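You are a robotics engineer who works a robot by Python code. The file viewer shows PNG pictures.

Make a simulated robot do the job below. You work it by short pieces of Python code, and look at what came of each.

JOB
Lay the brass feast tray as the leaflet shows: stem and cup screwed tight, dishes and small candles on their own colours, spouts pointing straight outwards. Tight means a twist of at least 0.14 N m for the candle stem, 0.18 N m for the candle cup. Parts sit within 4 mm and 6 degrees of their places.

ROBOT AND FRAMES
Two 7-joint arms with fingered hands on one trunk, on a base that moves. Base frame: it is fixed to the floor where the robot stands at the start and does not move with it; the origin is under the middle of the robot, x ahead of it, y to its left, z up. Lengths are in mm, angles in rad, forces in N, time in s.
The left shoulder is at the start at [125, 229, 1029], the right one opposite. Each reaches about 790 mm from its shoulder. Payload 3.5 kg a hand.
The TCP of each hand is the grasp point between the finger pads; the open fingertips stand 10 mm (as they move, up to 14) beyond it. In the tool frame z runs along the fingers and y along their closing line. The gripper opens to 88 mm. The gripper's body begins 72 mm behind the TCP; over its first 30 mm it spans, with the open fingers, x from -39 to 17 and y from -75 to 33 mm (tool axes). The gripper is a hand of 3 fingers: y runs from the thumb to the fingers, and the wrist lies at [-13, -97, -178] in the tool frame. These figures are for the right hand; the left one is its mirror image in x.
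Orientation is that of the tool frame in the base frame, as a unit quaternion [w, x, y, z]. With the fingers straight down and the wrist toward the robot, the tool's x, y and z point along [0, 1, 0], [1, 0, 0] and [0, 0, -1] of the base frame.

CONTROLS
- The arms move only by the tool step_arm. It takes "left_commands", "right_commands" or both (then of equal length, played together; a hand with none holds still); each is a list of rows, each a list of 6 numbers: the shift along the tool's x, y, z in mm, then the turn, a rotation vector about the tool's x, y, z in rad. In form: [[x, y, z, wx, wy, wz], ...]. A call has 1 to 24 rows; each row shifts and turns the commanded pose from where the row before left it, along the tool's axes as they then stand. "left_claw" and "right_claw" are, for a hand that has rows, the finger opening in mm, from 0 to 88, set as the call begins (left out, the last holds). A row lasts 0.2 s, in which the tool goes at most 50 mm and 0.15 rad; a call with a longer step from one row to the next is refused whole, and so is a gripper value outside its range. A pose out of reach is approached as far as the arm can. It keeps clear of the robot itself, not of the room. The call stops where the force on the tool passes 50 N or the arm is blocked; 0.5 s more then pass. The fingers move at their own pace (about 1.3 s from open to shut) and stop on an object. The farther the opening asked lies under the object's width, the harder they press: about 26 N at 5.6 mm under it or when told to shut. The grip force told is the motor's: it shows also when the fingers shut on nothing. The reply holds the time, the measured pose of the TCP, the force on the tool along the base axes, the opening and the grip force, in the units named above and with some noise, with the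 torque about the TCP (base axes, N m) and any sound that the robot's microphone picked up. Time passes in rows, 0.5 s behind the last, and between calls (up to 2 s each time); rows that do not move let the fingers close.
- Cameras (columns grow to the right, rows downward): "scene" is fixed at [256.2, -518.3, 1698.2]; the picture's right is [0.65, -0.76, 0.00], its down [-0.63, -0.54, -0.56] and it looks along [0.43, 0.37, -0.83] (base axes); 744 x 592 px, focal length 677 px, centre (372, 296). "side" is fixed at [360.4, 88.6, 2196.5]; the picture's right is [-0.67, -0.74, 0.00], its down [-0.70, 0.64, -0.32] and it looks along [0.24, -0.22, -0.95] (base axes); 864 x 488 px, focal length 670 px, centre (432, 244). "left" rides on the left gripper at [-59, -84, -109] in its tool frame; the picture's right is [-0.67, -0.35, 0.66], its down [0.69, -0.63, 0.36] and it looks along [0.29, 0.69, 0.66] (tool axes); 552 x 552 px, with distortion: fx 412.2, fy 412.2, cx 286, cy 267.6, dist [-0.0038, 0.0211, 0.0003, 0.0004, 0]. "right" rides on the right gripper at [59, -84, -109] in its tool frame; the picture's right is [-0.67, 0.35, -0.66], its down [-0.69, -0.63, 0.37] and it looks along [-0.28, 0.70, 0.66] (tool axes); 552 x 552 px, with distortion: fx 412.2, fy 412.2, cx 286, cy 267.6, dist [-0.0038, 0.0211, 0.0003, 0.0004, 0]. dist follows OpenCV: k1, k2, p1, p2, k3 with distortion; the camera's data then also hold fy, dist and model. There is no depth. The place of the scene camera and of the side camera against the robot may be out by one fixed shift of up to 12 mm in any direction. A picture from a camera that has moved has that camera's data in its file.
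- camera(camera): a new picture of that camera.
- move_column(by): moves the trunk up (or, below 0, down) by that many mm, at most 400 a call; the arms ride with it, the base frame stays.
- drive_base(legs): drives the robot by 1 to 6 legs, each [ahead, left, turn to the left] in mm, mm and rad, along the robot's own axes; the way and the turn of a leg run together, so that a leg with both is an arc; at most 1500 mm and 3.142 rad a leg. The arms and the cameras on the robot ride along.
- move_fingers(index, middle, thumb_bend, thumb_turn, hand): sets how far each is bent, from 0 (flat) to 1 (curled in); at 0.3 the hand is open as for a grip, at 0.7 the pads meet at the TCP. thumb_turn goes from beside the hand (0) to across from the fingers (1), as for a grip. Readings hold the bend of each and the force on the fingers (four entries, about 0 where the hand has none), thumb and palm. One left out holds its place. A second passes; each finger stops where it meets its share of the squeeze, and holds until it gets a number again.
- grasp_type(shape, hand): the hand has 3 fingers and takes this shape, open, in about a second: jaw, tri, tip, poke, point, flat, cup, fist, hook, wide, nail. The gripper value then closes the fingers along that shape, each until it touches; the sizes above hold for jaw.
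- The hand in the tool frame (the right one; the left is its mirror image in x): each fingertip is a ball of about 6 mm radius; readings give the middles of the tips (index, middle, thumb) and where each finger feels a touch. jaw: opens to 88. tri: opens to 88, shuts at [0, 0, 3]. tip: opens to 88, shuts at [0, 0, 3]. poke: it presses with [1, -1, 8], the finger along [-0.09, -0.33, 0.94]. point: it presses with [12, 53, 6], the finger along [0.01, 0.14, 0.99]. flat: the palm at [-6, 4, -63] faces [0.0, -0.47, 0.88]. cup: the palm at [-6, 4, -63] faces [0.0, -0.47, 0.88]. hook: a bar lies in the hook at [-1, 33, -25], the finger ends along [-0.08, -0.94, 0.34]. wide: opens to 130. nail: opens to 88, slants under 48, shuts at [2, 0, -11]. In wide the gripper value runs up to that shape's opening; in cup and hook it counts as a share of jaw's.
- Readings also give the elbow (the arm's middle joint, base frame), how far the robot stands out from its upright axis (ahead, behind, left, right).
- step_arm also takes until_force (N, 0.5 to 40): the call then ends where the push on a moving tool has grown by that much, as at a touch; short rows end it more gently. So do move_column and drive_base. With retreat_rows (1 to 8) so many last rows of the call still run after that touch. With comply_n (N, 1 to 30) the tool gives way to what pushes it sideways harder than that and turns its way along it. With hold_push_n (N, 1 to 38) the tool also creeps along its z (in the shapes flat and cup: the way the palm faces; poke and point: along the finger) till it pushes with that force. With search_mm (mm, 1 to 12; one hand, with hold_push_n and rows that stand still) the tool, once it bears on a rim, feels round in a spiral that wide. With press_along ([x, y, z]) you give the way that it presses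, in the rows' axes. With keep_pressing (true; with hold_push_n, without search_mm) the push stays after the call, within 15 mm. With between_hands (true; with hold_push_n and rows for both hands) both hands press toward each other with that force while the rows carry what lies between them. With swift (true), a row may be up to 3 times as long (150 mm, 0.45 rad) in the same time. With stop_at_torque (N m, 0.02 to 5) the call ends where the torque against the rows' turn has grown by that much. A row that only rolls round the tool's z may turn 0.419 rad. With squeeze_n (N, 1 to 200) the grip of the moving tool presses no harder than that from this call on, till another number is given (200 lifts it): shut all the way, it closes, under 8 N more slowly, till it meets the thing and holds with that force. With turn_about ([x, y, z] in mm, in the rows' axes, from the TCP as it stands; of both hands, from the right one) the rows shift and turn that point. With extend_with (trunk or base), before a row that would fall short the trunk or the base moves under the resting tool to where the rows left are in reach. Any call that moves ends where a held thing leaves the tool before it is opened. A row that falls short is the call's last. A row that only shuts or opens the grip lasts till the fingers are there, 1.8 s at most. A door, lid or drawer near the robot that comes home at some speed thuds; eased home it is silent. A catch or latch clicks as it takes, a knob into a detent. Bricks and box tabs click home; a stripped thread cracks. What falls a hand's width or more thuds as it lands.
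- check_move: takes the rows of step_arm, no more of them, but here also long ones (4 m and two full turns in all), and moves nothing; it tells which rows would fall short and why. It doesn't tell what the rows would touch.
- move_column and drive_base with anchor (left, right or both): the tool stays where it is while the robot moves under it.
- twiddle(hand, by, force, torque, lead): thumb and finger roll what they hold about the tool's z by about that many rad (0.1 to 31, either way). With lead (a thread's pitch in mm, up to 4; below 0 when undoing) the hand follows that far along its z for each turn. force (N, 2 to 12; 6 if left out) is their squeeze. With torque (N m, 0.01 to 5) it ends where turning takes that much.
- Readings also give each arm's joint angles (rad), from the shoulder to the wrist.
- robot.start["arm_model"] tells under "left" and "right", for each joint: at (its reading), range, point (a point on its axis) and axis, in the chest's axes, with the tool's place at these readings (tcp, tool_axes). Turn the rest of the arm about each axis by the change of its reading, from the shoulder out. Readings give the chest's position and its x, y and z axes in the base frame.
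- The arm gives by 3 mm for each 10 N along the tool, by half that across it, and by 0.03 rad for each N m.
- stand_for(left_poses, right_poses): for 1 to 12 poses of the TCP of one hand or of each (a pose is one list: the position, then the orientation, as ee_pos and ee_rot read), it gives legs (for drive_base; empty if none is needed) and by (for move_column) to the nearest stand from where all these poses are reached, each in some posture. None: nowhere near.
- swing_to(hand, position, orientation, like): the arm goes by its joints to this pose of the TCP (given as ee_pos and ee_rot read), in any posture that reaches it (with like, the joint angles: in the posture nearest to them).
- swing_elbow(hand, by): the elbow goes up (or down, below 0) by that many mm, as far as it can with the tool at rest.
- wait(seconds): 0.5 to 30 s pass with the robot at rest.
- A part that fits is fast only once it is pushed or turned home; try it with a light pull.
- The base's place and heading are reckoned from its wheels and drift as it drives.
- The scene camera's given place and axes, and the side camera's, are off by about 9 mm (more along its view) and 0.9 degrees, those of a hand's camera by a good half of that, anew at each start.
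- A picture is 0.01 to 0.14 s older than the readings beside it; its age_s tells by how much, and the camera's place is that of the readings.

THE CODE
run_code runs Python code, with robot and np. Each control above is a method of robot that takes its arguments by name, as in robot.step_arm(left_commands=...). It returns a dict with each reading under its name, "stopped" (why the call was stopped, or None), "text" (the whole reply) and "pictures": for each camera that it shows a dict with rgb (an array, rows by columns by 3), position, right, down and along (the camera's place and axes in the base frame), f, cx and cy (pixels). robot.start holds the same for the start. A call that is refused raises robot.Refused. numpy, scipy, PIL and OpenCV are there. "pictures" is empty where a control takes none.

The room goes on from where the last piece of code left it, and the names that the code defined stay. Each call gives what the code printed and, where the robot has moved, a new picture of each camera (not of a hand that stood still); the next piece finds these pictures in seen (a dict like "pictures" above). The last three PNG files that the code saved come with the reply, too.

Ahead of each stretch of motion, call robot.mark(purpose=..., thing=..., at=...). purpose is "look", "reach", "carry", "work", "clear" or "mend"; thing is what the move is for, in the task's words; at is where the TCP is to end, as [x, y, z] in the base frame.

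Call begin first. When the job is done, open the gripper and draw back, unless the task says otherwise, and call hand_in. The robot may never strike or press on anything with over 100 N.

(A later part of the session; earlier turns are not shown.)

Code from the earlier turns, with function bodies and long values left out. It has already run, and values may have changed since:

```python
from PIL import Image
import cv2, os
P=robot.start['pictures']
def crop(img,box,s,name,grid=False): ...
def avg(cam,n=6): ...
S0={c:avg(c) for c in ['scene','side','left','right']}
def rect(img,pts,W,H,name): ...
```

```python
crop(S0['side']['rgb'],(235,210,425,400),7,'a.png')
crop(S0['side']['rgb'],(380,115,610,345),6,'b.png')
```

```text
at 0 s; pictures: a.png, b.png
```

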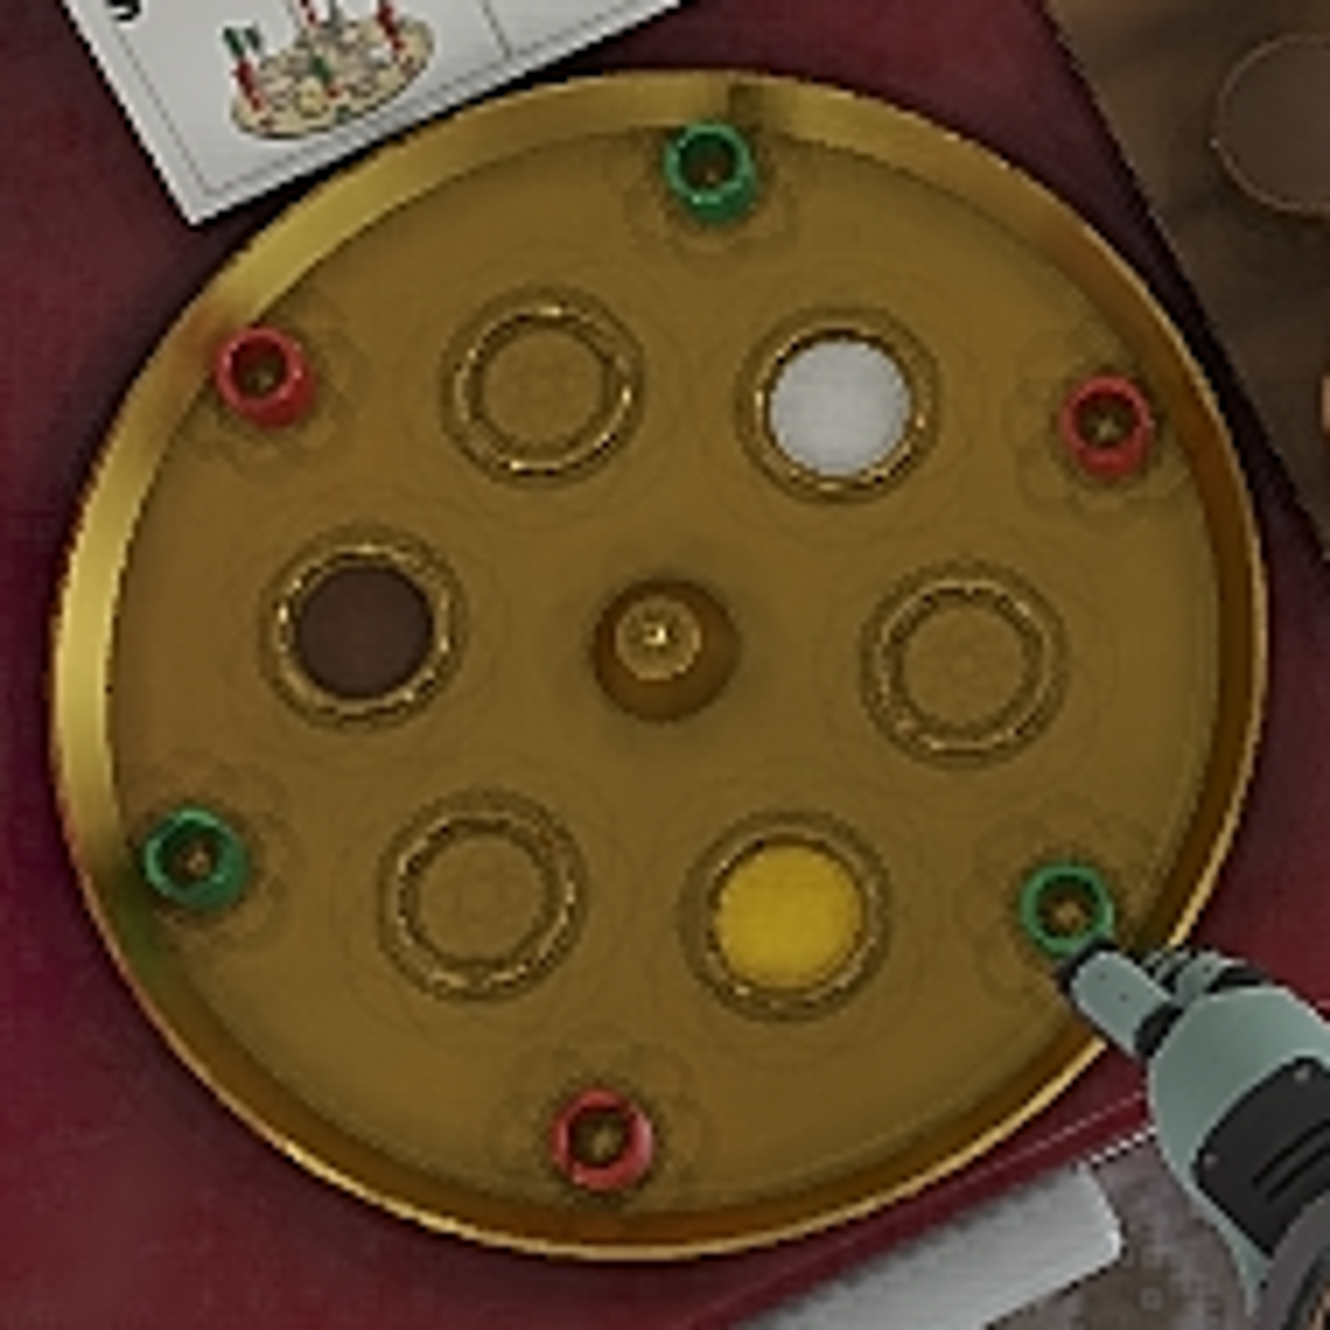

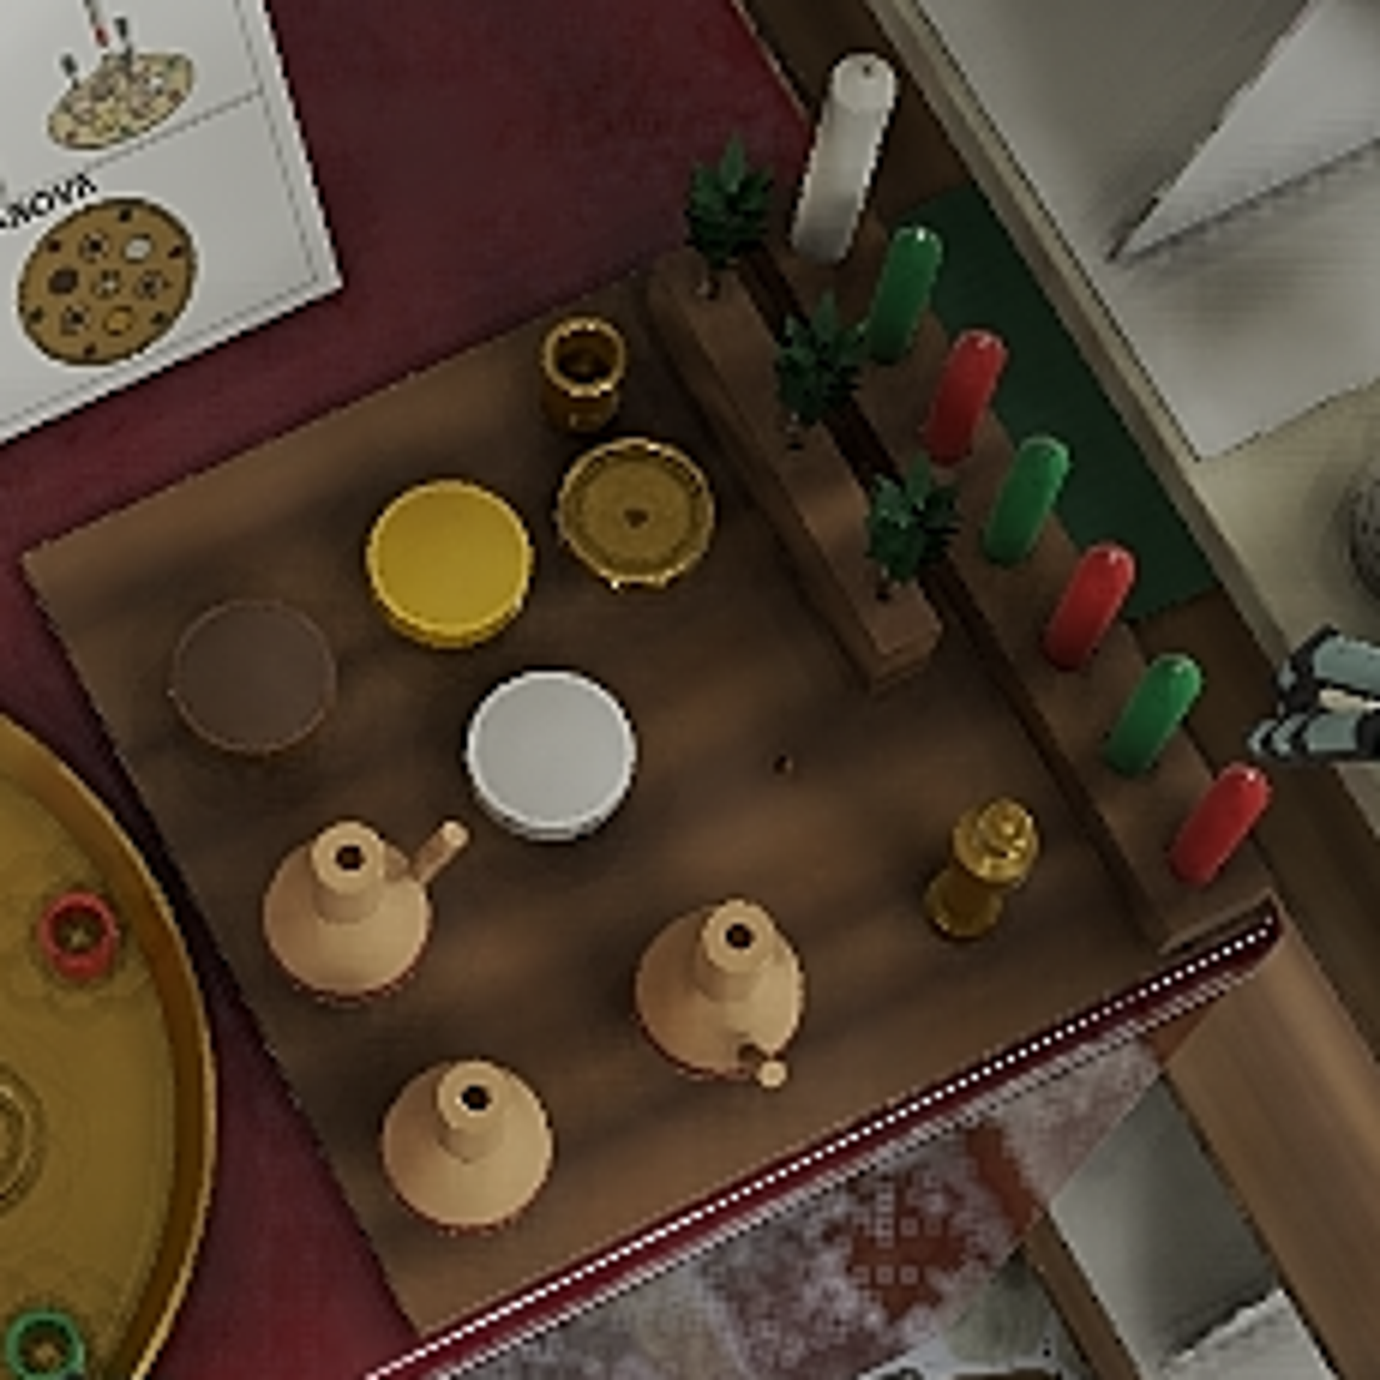

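```python
from scipy.spatial.transform import Rotation as Rot
from scipy.optimize import least_squares
np.set_printoptions(precision=1,suppress=True,linewidth=160)
VIEWS={}; OBS=[]
def addview(name,cam,p):
    VIEWS[name]=dict(cam=cam,pos=np.array(p['position'],float),R=np.array([p['right'],p['down'],p['along']],float).T,f=p['f'],cx=p['cx'],cy=p['cy'],dist=p.get('dist'),rgb=p['rgb'])
    U,_,Vt=np.linalg.svd(VIEWS[name]['R']); VIEWS[name]['R']=U@Vt
for c in S0: addview(c+'0',c,S0[c])
def obs(view,org,s,d,sig=0.4):
    for k,(u,v) in d.items(): OBS.append((view,k,np.array([org[0]+u/s,org[1]+v/s]),sig))
CORR={c:np.zeros(6) for c in ['scene','side','left','right']}
def campose(view,corr=None):
    V=VIEWS[view] if isinstance(view,str) else view
    c=(corr or CORR)[V['cam']]
    return V['pos']+V['R']@c[:3], V['R']@Rot.from_rotvec(c[3:]).as_matrix()
def proj(view,X,corr=None):
    V=VIEWS[view] if isinstance(view,str) else view
    p,R=campose(V,corr); q=(np.asarray(X,float)-p)@R
    x=q[...,0]/q[...,2]; y=q[...,1]/q[...,2]
    if V['dist'] is not None:
        k1,k2,p1,p2,k3=V['dist']; r2=x*x+y*y; g=1+k1*r2+k2*r2*r2
        x,y=x*g+2*p1*x*y+p2*(r2+2*x*x), y*g+p1*(r2+2*y*y)+2*p2*x*y
    return np.stack([V['f']*x+V['cx'],V['f']*y+V['cy']],-1)
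def ray(view,uv,corr=None):
    V=VIEWS[view] if isinstance(view,str) else view
    p,R=campose(V,corr); xy=(np.array(uv,float)-[V['cx'],V['cy']])/V['f']
    if V['dist'] is not None:
        xy=cv2.undistortPoints(xy.reshape(1,1,2),np.eye(3),np.array(V['dist'])).ravel()
    d=R@np.array([xy[0],xy[1],1]); return p,d/np.linalg.norm(d)
def onz(view,uv,z):
    p,d=ray(view,uv); return p+d*(z-p[2])/d[2]
def tri(lst):
    A=np.zeros((3,3));b=np.zeros(3)
    for v,uv in lst:
        p,d=ray(v,uv); M=np.eye(3)-np.outer(d,d); A+=M;b+=M@p
    return np.linalg.solve(A,b)
obs('scene0',(200,140),6,dict(G1=(446,191),R1=(946,166),G2=(1237,482),R2=(998,872),G3=(426,903),R3=(167,539),rB=(704,315),rP=(982,416),rW=(998,668),rWY=(717,815),rY=(427,696),rYB=(432,445),stud=(703,495)))
obs('side0',(235,210),7,dict(G2=(709,165),R1=(261,369),R2=(1107,420),G3=(1066,905),R3=(601,1139),G1=(191,856),rB=(364,630),rP=(545,388),rW=(838,406),rWY=(963,667),rY=(786,916),rYB=(483,896),stud=(657,632)))
obs('left0',(260,130),5,dict(G2=(627,152),R1=(228,441),R2=(1070,303),G3=(993,925),R3=(421,1199),G1=(115,889),rB=(304,671),rP=(481,417),rW=(771,373),rWY=(903,642),rY=(675,952),rYB=(373,936),stud=(519,628)))
obs('scene0',(270,260),4,dict(jA=(409,176),jP=(182,301),jB=(374,519),spA=(475,306),spB=(264,610),dB=(643,196),dY=(799,344),dW=(617,449),pan=(897,525),cup=(1042,430),c1=(628,1026),c2=(754,939),c3=(875,853),c4=(992,775),c5=(1108,695),c6=(1216,620),big=(1364,487),s1=(843,733),s2=(997,630),s3=(1146,532),bc1=(740,42),bc2=(43,432),knot=(668,705),lBR=(1085,266)))
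obs('side0',(380,115),6,dict(jA=(348,857),jP=(476,1098),jB=(739,935),spA=(453,835),spB=(772,1074),dB=(253,676),dY=(449,557),dW=(551,748),pan=(635,517),cup=(584,357),stem=(1013,822),c1=(1252,772),c2=(1184,662),c3=(1115,550),c4=(1050,444),c5=(985,338),c6=(922,233),big=(868,68),s1=(884,592),s2=(794,441),s3=(708,292),bc1=(22,560),bc2=(422,1340),knot=(783,765)))
obs('right0',(0,0),3.5,dict(jA=(347,124),jB=(311,563),spA=(397,354),spB=(63,670),dB=(533,337),dY=(697,548),dW=(513,600),pan=(777,753),cup=(918,690),stem=(594,958),c1=(735,1328),c2=(867,1203),c3=(972,1100),c4=(1058,1015),s1=(785,951),bc1=(600,243),R2=(191,98),knot=(541,903),lBR=(888,566)),0.6)
obs('side0',(190,35),5,dict(lTL=(40,465),lTR=(1064,33),lBR=(1235,637),lBL=(364,1036)))
obs('left0',(170,0),4,dict(lTL=(30,178),lBL=(541,797),bc1=(1177,425)),0.6)
obs('scene0',(380,0),4,dict(lTL=(346,10),lTR=(1166,646),lBL=(19,650)))
PT={}
EXTRA=[]   # functions (PT,corr)->residual list
def BA(verbose=True):
    global CORR
    names=sorted({o[1] for o in OBS if len({q[0] for q in OBS if q[1]==o[1]})>1})
    X0=[PT[n] if n in PT else tri([(o[0],o[2]) for o in OBS if o[1]==n]) for n in names]
    cams=list(CORR)
    byv={}
    for o in OBS:
        if o[1] in names: byv.setdefault(o[0],[]).append(o)
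    def un(x):
        corr={c:x[6*i:6*i+6]*np.array([1,1,1,.001,.001,.001]) for i,c in enumerate(cams)}
        return corr,dict(zip(names,x[24:].reshape(-1,3)))
    def res(x):
        corr,pt=un(x); r=[]
        for v,os_ in byv.items():
            r.append(((proj(v,np.array([pt[o[1]] for o in os_]),corr)-np.array([o[2] for o in os_]))/np.array([o[3] for o in os_])[:,None]).ravel())
        for c in cams:
            sp,sr=(8,0.01) if c in('scene','side') else (3,0.0055)
            r.append(corr[c][:3]/sp); r.append(corr[c][3:]/sr)
        for e in EXTRA: r.append(np.ravel(e(pt,corr)))
        return np.concatenate(r)
    x0=np.concatenate([np.concatenate([CORR[c]*np.array([1,1,1,1000,1000,1000]) for c in cams]),np.ravel(X0)])
    s=least_squares(res,x0,loss='soft_l1',f_scale=2)
    corr,pt=un(s.x); CORR.update(corr); PT.update(pt)
    if verbose:
        for c in cams: print(c,CORR[c][:3],np.degrees(CORR[c][3:]).round(2).tolist())
        print('rms',np.sqrt(np.mean(s.fun**2)))
        for v,os_ in byv.items():
            for o in os_:
                e=proj(v,PT[o[1]])-o[2]
                if np.linalg.norm(e)>2.5*o[3]: print('  big',v,o[1],e)
    return s
def flat(pt,corr):
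    r=[]
    for g in (['G1','G2','G3','R1','R2','R3'],['rB','rP','rW','rWY','rY','rYB'],['c1','c2','c3','c4','c5','c6'],['jA','jB','jP'],['dB','dY','dW'],['s1','s2','s3'],['bc1','bc2']):
        z=np.array([pt[k][2] for k in g]); r+=list((z-z.mean())/0.3)
    return r
EXTRA.append(flat)
s=BA()
for k,v in PT.items(): print(k,v)
```

```text
scene [-2.5  4.3 -9.2] [-0.12, -0.75, -0.31]
side [4.5 8.3 3.4] [-0.38, 0.26, -0.24]
left [-0.   0.8  2.6] [0.26, 0.09, -0.13]
right [ 2.4 -0.7 -0.5] [0.27, 0.26, 0.33]
rms 0.525002540733045
  big side0 stem [ 0.3 -1.2]
G1 [767.  166.2 850.9]
G2 [830.7 -78.5 850.9]
G3 [587.9 -11.4 850.9]
R1 [869.   62.2 850.9]
R2 [ 689.8 -115.6  850.9]
R3 [625.8 129.5 850.9]
bc1 [ 813.7 -194.8  832.9]
bc2 [ 507.8 -109.9  832.9]
big [ 705.9 -489.4  983.8]
c1 [ 449.6 -418.9  948.4]
c2 [ 491.5 -430.6  948.4]
c3 [ 533.9 -441.9  948.4]
c4 [ 575.4 -453.5  948.3]
c5 [ 618.2 -465.3  948.4]
c6 [ 659.9 -476.7  948.4]
cup [ 726.  -388.4  867.6]
dB [ 716.3 -220.4  859.5]
dW [ 627.2 -279.2  859.6]
dY [ 703.1 -302.1  859.5]
jA [ 627.2 -183.6  938.3]
jB [ 523.2 -259.8  938.3]
jP [ 540.8 -159.7  938.3]
knot [ 573.9 -345.3  832.4]
lBL [926.8  48.7 829.8]
lBR [ 818.6 -355.3  827.3]
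lTL [1073.     9.3 1088.6]
lTR [ 964.  -393.7 1087.3]
pan [ 674.3 -367.4  845.4]
rB [792.5  88.1 832.5]
rP [815.4   1.3 832.5]
rW [751.3 -61.7 832.5]
rWY [664.9 -37.8 832.4]
rY [642.7  49.1 832.4]
rYB [706.  112.2 832.5]
s1 [ 588.6 -402.5  873.9]
s2 [ 650.5 -419.6  873.8]
s3 [ 712.9 -437.3  873.8]
spA [ 617.1 -221.8  906.4]
spB [ 486.9 -243.9  907.3]
stem [ 491.5 -352.3  947.6]
stud [727.9  25.8 856.9]
at 0 s; pictures: none, as the robot has not moved
```

```python
from PIL import ImageDraw
def planeview(view,O,ex,ey,xr,yr,s=6,step=10,labels=True,gamma=0.8):
    V=VIEWS[view] if isinstance(view,str) else view
    xs=np.arange(xr[0],xr[1],1/s)+.5/s; ys=np.arange(yr[1],yr[0],-1/s)-.5/s
    X=np.asarray(O,float)+xs[None,:,None]*np.asarray(ex,float)+ys[:,None,None]*np.asarray(ey,float)
    uv=proj(V,X).astype(np.float32)-0.5
    o=cv2.remap(np.asarray(V['rgb'],np.float32),uv[...,0],uv[...,1],cv2.INTER_CUBIC)
    o=255*(np.clip(o,0,255)/255)**gamma
    im=Image.fromarray(o.astype(np.uint8)); d=ImageDraw.Draw(im,'RGBA')
    if step:
        for x in np.arange(np.ceil(xr[0]/step)*step,xr[1],step):
            u=(x-xr[0])*s; d.line([u,0,u,im.size[1]],fill=(0,255,255,70)); d.text((u+2,2),'%g'%x,fill=(0,255,255,255))
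        for y in np.arange(np.ceil(yr[0]/step)*step,yr[1],step):
            v=(yr[1]-y)*s; d.line([0,v,im.size[0],v],fill=(0,255,255,70)); d.text((2,v-11),'%g'%y,fill=(0,255,255,255))
    return im
def elev(view,xy,zr,w=35,s=6,step=10):
    p,_=campose(view); d=np.array([xy[0]-p[0],xy[1]-p[1],0]); d/=np.linalg.norm(d)
    ex=np.array([d[1],-d[0],0])
    return planeview(view,[xy[0],xy[1],0],ex,[0,0,1],(-w,w),zr,s,step)
def top(view,c,z,w=40,s=6,step=10):
    # picture: right=+x, up=+y (absolute coordinates)
    return planeview(view,[0,0,z],[1,0,0],[0,1,0],(c[0]-w,c[0]+w),(c[1]-w,c[1]+w),s,step)
def hcat(ims,name=None):
    W=sum(i.size[0] for i in ims)+4*len(ims);H=max(i.size[1] for i in ims); o=Image.new('RGB',(W,H)); x=0
    for i in ims: o.paste(i,(x,0)); x+=i.size[0]+4
    if name:o.save(name)
    return o
def vcat(ims,name=None):
    H=sum(i.size[1] for i in ims)+4*len(ims);W=max(i.size[0] for i in ims); o=Image.new('RGB',(W,H)); x=0
    for i in ims: o.paste(i,(0,x)); x+=i.size[1]+4
    if name:o.save(name)
    return o
hcat([elev('right0',PT['stem'],(815,965),30),elev('right0',PT['jB'],(800,965),50),elev('right0',PT['cup'],(815,965),30),elev('right0',PT['c1'],(815,965),25)],'a.png')
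hcat([elev('right0',PT['pan'],(800,900),40),elev('right0',PT['dW'],(800,900),40),elev('left0',PT['stud'],(800,900),30),elev('left0',PT['R2'],(800,900),25)],'b.png')
hcat([elev('scene0',PT['s1'],(850,1020),35),elev('right0',PT['s1'],(850,1020),35),elev('scene0',PT['s3'],(850,1020),35),elev('scene0',PT['big'],(850,1020),25)],'c.png')
```

```text
at 0 s; pictures: a.png, b.png, c.png
```

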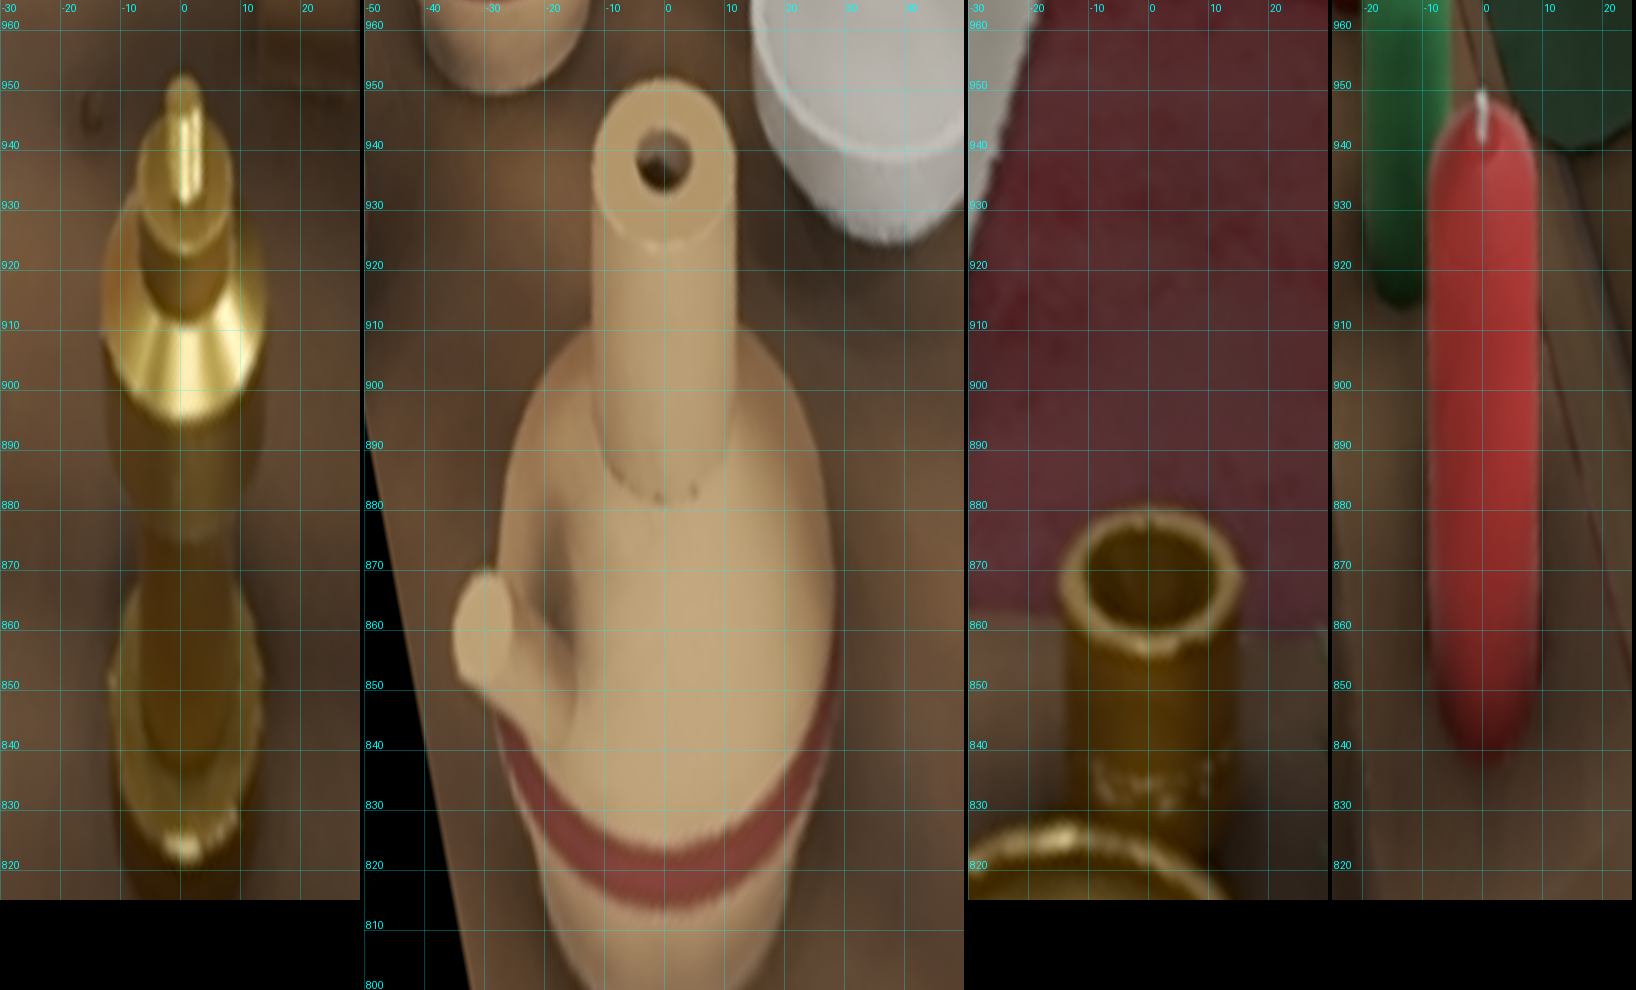

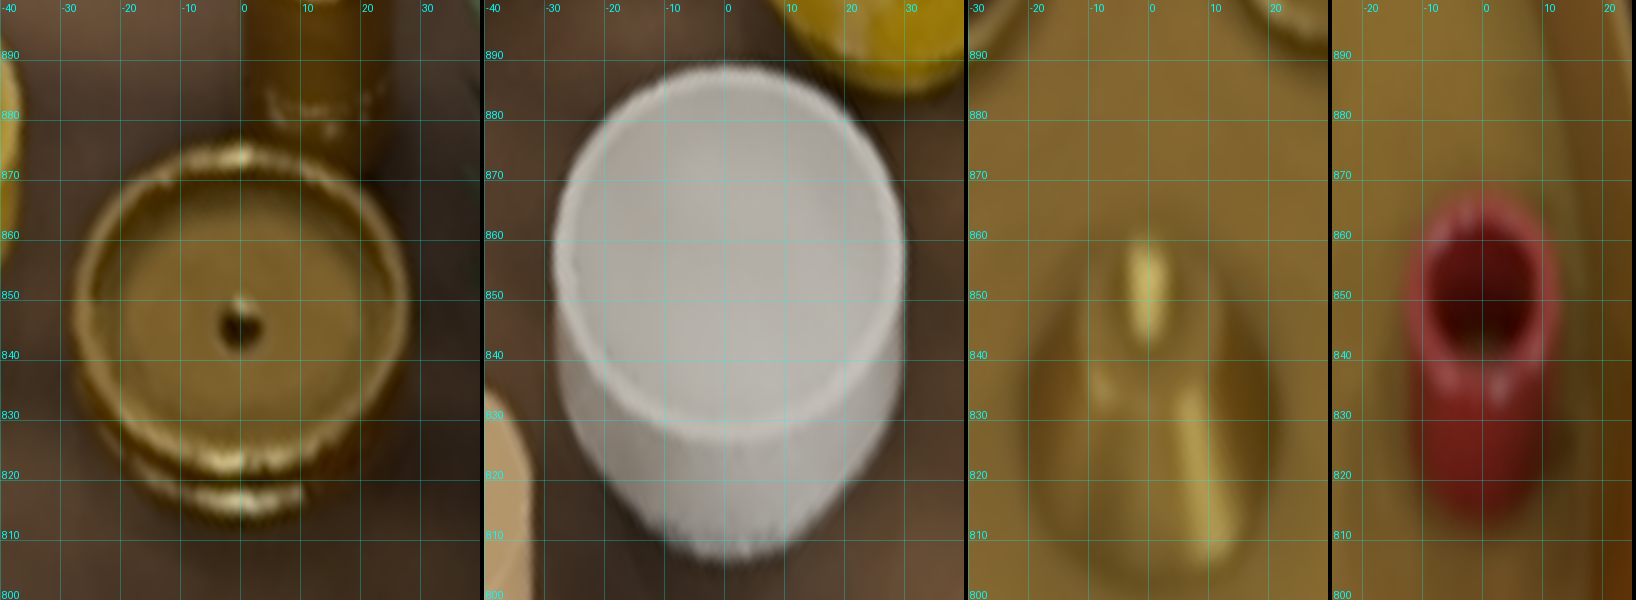

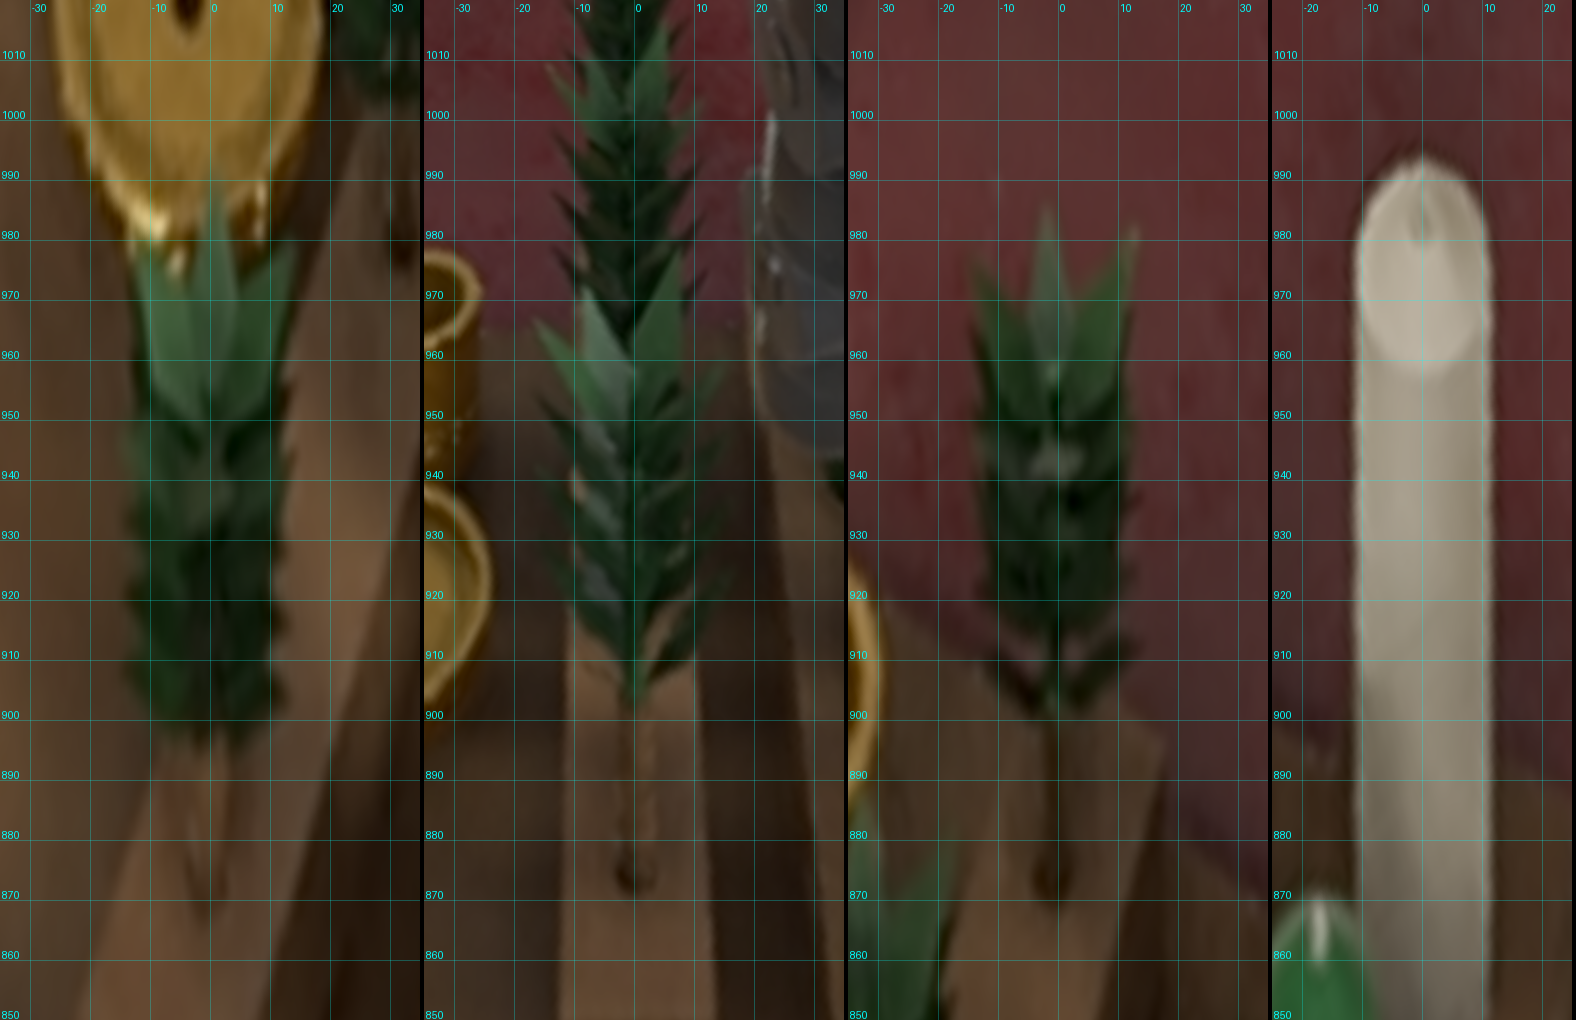

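```python
AM=robot.start['arm_model']; ST=robot.start
def quatR(q): return Rot.from_quat([q[1],q[2],q[3],q[0]]).as_matrix()
def Rquat(R):
    q=Rot.from_matrix(R).as_quat(); return [float(q[3]),float(q[0]),float(q[1]),float(q[2])]
def Rdown(yaw):  # yaw in degrees: direction of tool y in the base plane
    a=np.radians(yaw); y=np.array([np.cos(a),np.sin(a),0]); z=np.array([0,0,-1.]); return np.array([np.cross(y,z),y,z]).T
def rod(a,t):
    K=np.array([[0,-a[2],a[1]],[a[2],0,-a[0]],[-a[1],a[0],0]]); return np.eye(3)+np.sin(t)*K+(1-np.cos(t))*K@K
MOD={h:dict(at=np.array(m['at']),rng=np.array(m['range']),pt=np.array(m['point']),ax=np.array(m['axis'])/np.linalg.norm(m['axis'],axis=1)[:,None],tcp=np.array(m['tcp']),R=Rot.from_matrix(np.array(m['tool_axes']).T).as_matrix()) for h,m in AM.items()}
def fk(h,q,chest):
    m=MOD[h]; R=chest[1].copy(); t=chest[0].copy(); pts=[];axs=[]
    for i in range(7):
        pts.append(R@m['pt'][i]+t); axs.append(R@m['ax'][i])
        Ri=rod(m['ax'][i],q[i]-m['at'][i]); t=t+R@(m['pt'][i]-Ri@m['pt'][i]); R=R@Ri
    return R@m['tcp']+t,R@m['R'],np.array(pts),np.array(axs)
def chest_of(r): return np.array(r['chest position'],float),Rot.from_matrix(np.array(r['chest axes']).T).as_matrix()
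CH=chest_of(ST)
for h in MOD:
    p,R,pts,axs=fk(h,ST[h+'_joint angles'],CH); print(h,p,ST[h+'_ee_pos']); print(pts); print('in tool',(pts-p)@R); print(np.round(axs@R,2).tolist())
im=Image.fromarray(S0['side']['rgb'].astype(np.uint8)).resize((1728,976),Image.BICUBIC); d=ImageDraw.Draw(im)
for h in MOD:
    p,R,pts,axs=fk(h,ST[h+'_joint angles'],CH); uv=proj('side0',np.vstack([pts,p]))*2; d.line([tuple(x) for x in uv],fill='red',width=2)
    for t in ST[h+'_fingertips']:
        u=proj('side0',np.array(ST[h+'_ee_pos'])+quatR(ST[h+'_ee_rot'])@t)*2; d.ellipse([u[0]-3,u[1]-3,u[0]+3,u[1]+3],outline='yellow')
im.save('a.png')
planeview('side0',[0,0,827],[1,0,0],[0,1,0],(0,1250),(-800,800),0.9,100).save('b.png')
print('lid knob',tri([('side0',(85,296)),('scene0',(262,-30))]))
for nm,pp in dict(far_cand=[869,62,920],centre=[728,25,1080],c1=[450,-419,930],big=[706,-489,960]).items():
    print(nm,robot.stand_for(right_poses=[pp+Rquat(Rdown(0))])['text'])
```

```text
left [ 463.4   12.8 1158. ] [467.3, 12.4, 1154.9]
[[ 105.2  172.6  996.7]
 [ 124.9  228.8 1028.4]
 [ 180.3  257.2 1093.7]
 [ 314.6  296.3 1254.1]
 [ 343.3  214.3 1294.8]
 [ 366.    25.6 1335.6]
 [ 399.2   25.6 1291.7]]
in tool [[ 160.8 -358.4  160.1]
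 [ 216.8 -338.5  128.4]
 [ 245.1 -282.8   63.1]
 [ 283.6 -148.1  -97. ]
 [ 201.5 -119.4 -137.5]
 [  12.7  -96.9 -177.8]
 [  12.7  -63.8 -133.9]]
[[-0.95, -0.1, 0.28], [-0.12, -0.73, -0.67], [-0.31, -0.62, 0.72], [-0.04, 0.77, 0.64], [0.97, -0.12, 0.21], [0.39, -0.92, 0.07], [0.0, -0.6, -0.8]]
right [ 398.8 -380.  1084.2] [402.4, -381.5, 1082.6]
[[ 105.2 -173.4  996.7]
 [ 126.8 -237.  1002.3]
 [  88.8 -297.5 1057.6]
 [  25.  -441.5 1200.6]
 [ 114.4 -438.4 1235.3]
 [ 301.5 -393.  1261.8]
 [ 334.7 -392.9 1217.9]]
in tool [[ 206.8 -293.6   87.1]
 [ 143.2 -272.    81.5]
 [  82.8 -310.    26. ]
 [ -60.9 -373.6 -117.3]
 [ -57.9 -284.2 -151.9]
 [ -12.7  -96.9 -177.8]
 [ -12.7  -63.8 -133.9]]
[[-0.96, 0.1, -0.28], [-0.28, -0.63, 0.73], [-0.67, -0.42, -0.61], [0.74, -0.26, -0.62], [0.23, 0.96, -0.13], [-0.7, 0.7, 0.1], [-0.0, 0.6, 0.8]]
lid knob [ 949.2  341.  1072. ]
far_cand legs: [[225.0, 150.0, 0.0]]
by: 0.0
centre legs: [[150.0, 75.0, 0.0]]
by: 0.0
c1 legs: []
by: 0.0
big legs: [[75.0, -75.0, 0.0]]
by: 0.0
at 0 s; pictures: scene, side, a.png, b.png
```

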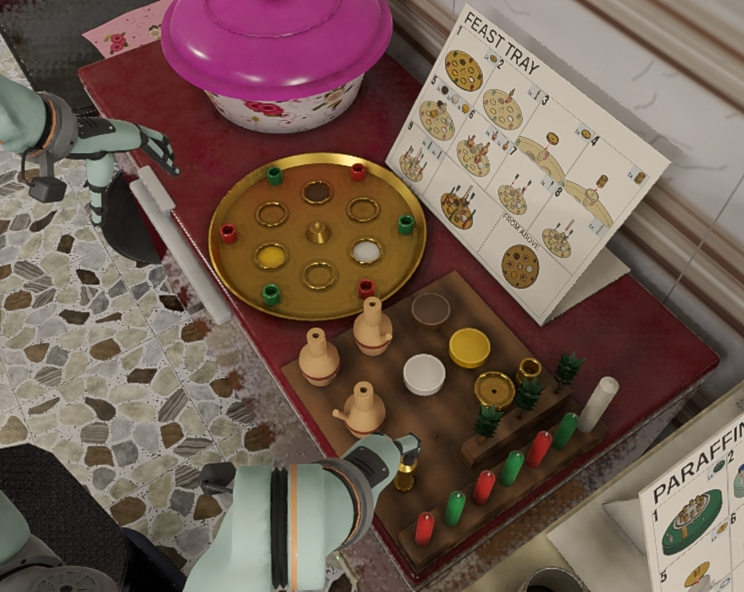

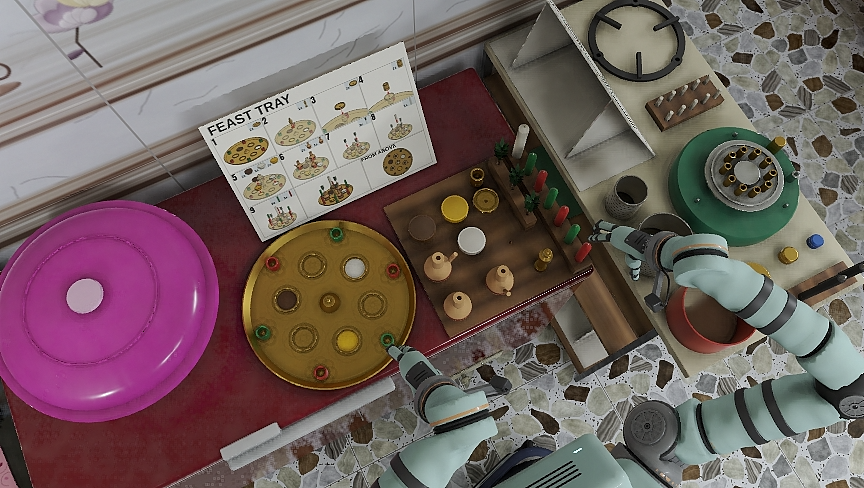

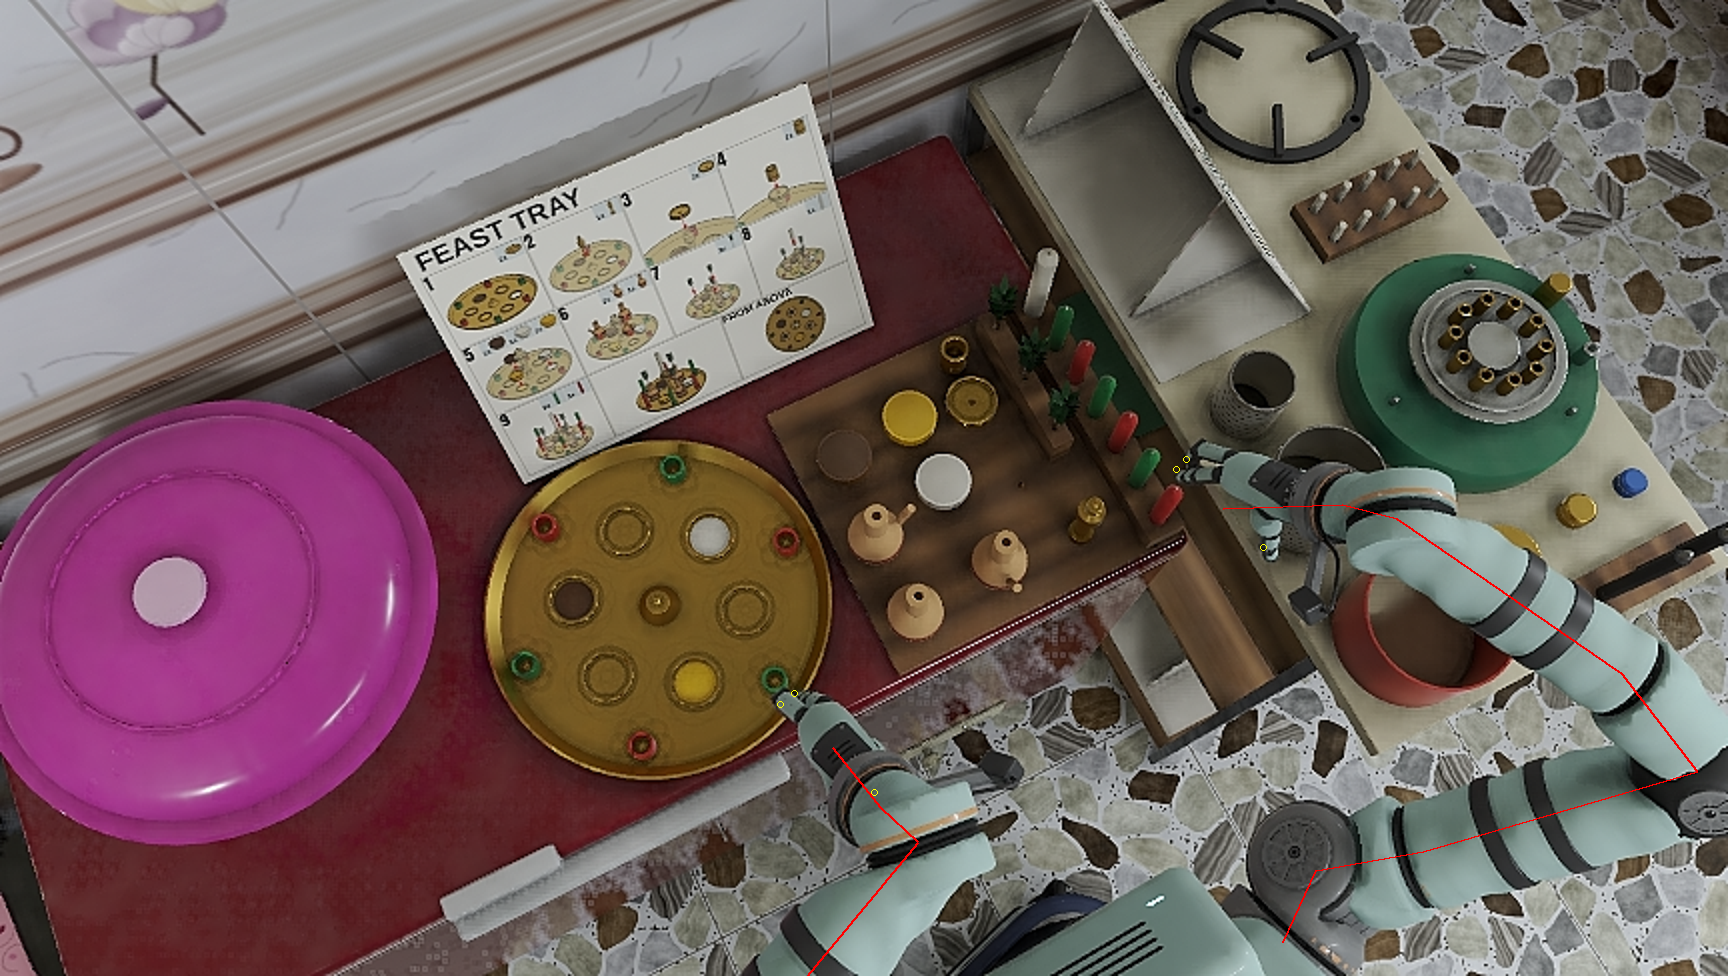

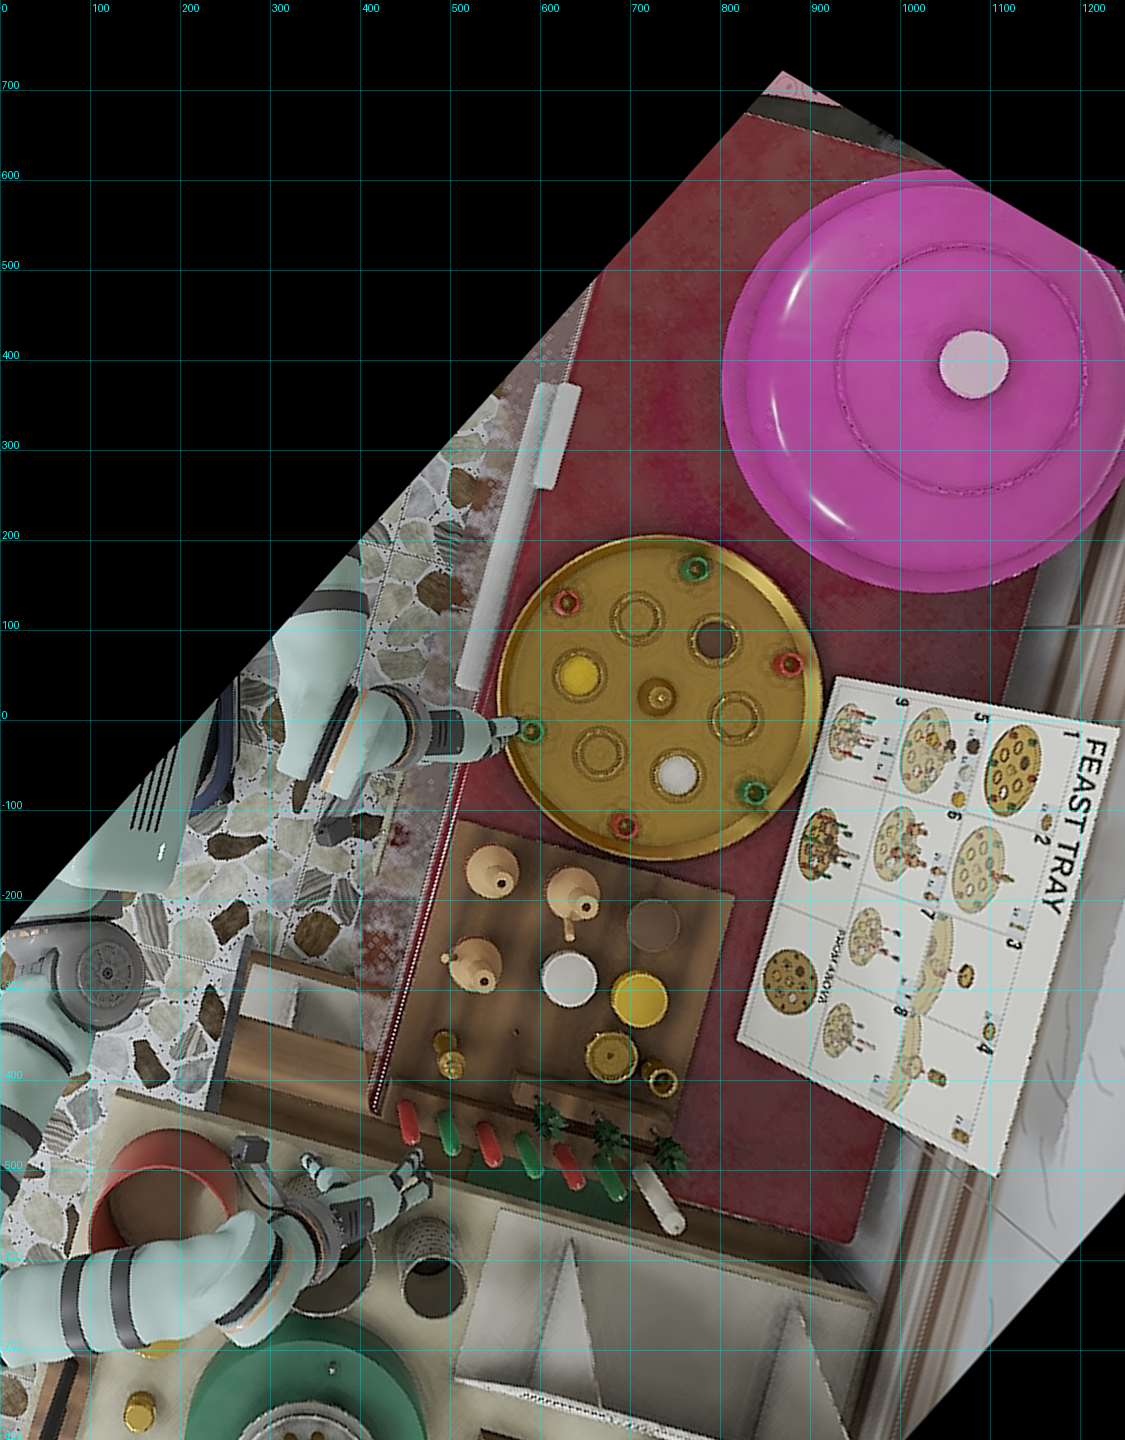

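```python
def gcrop(img,box,s,g=0.7):
    a=255*(np.clip(np.asarray(img,float),0,255)/255)**g
    x0,y0,x1,y1=box
    return Image.fromarray(a.astype(np.uint8)).crop(box).resize((int((x1-x0)*s),int((y1-y0)*s)),Image.BICUBIC)
gcrop(S0['side']['rgb'],(370,200,760,488),4).save('a.png')
hcat([gcrop(S0['scene']['rgb'],(0,60,240,300),4),gcrop(S0['scene']['rgb'],(0,380,440,592),2.2)],'b.png')
hcat([gcrop(S0['right']['rgb'],(0,300,552,552),2),gcrop(S0['scene']['rgb'],(400,380,744,592),2.5)],'c.png')
```

```text
at 0 s; pictures: a.png, b.png, c.png
```

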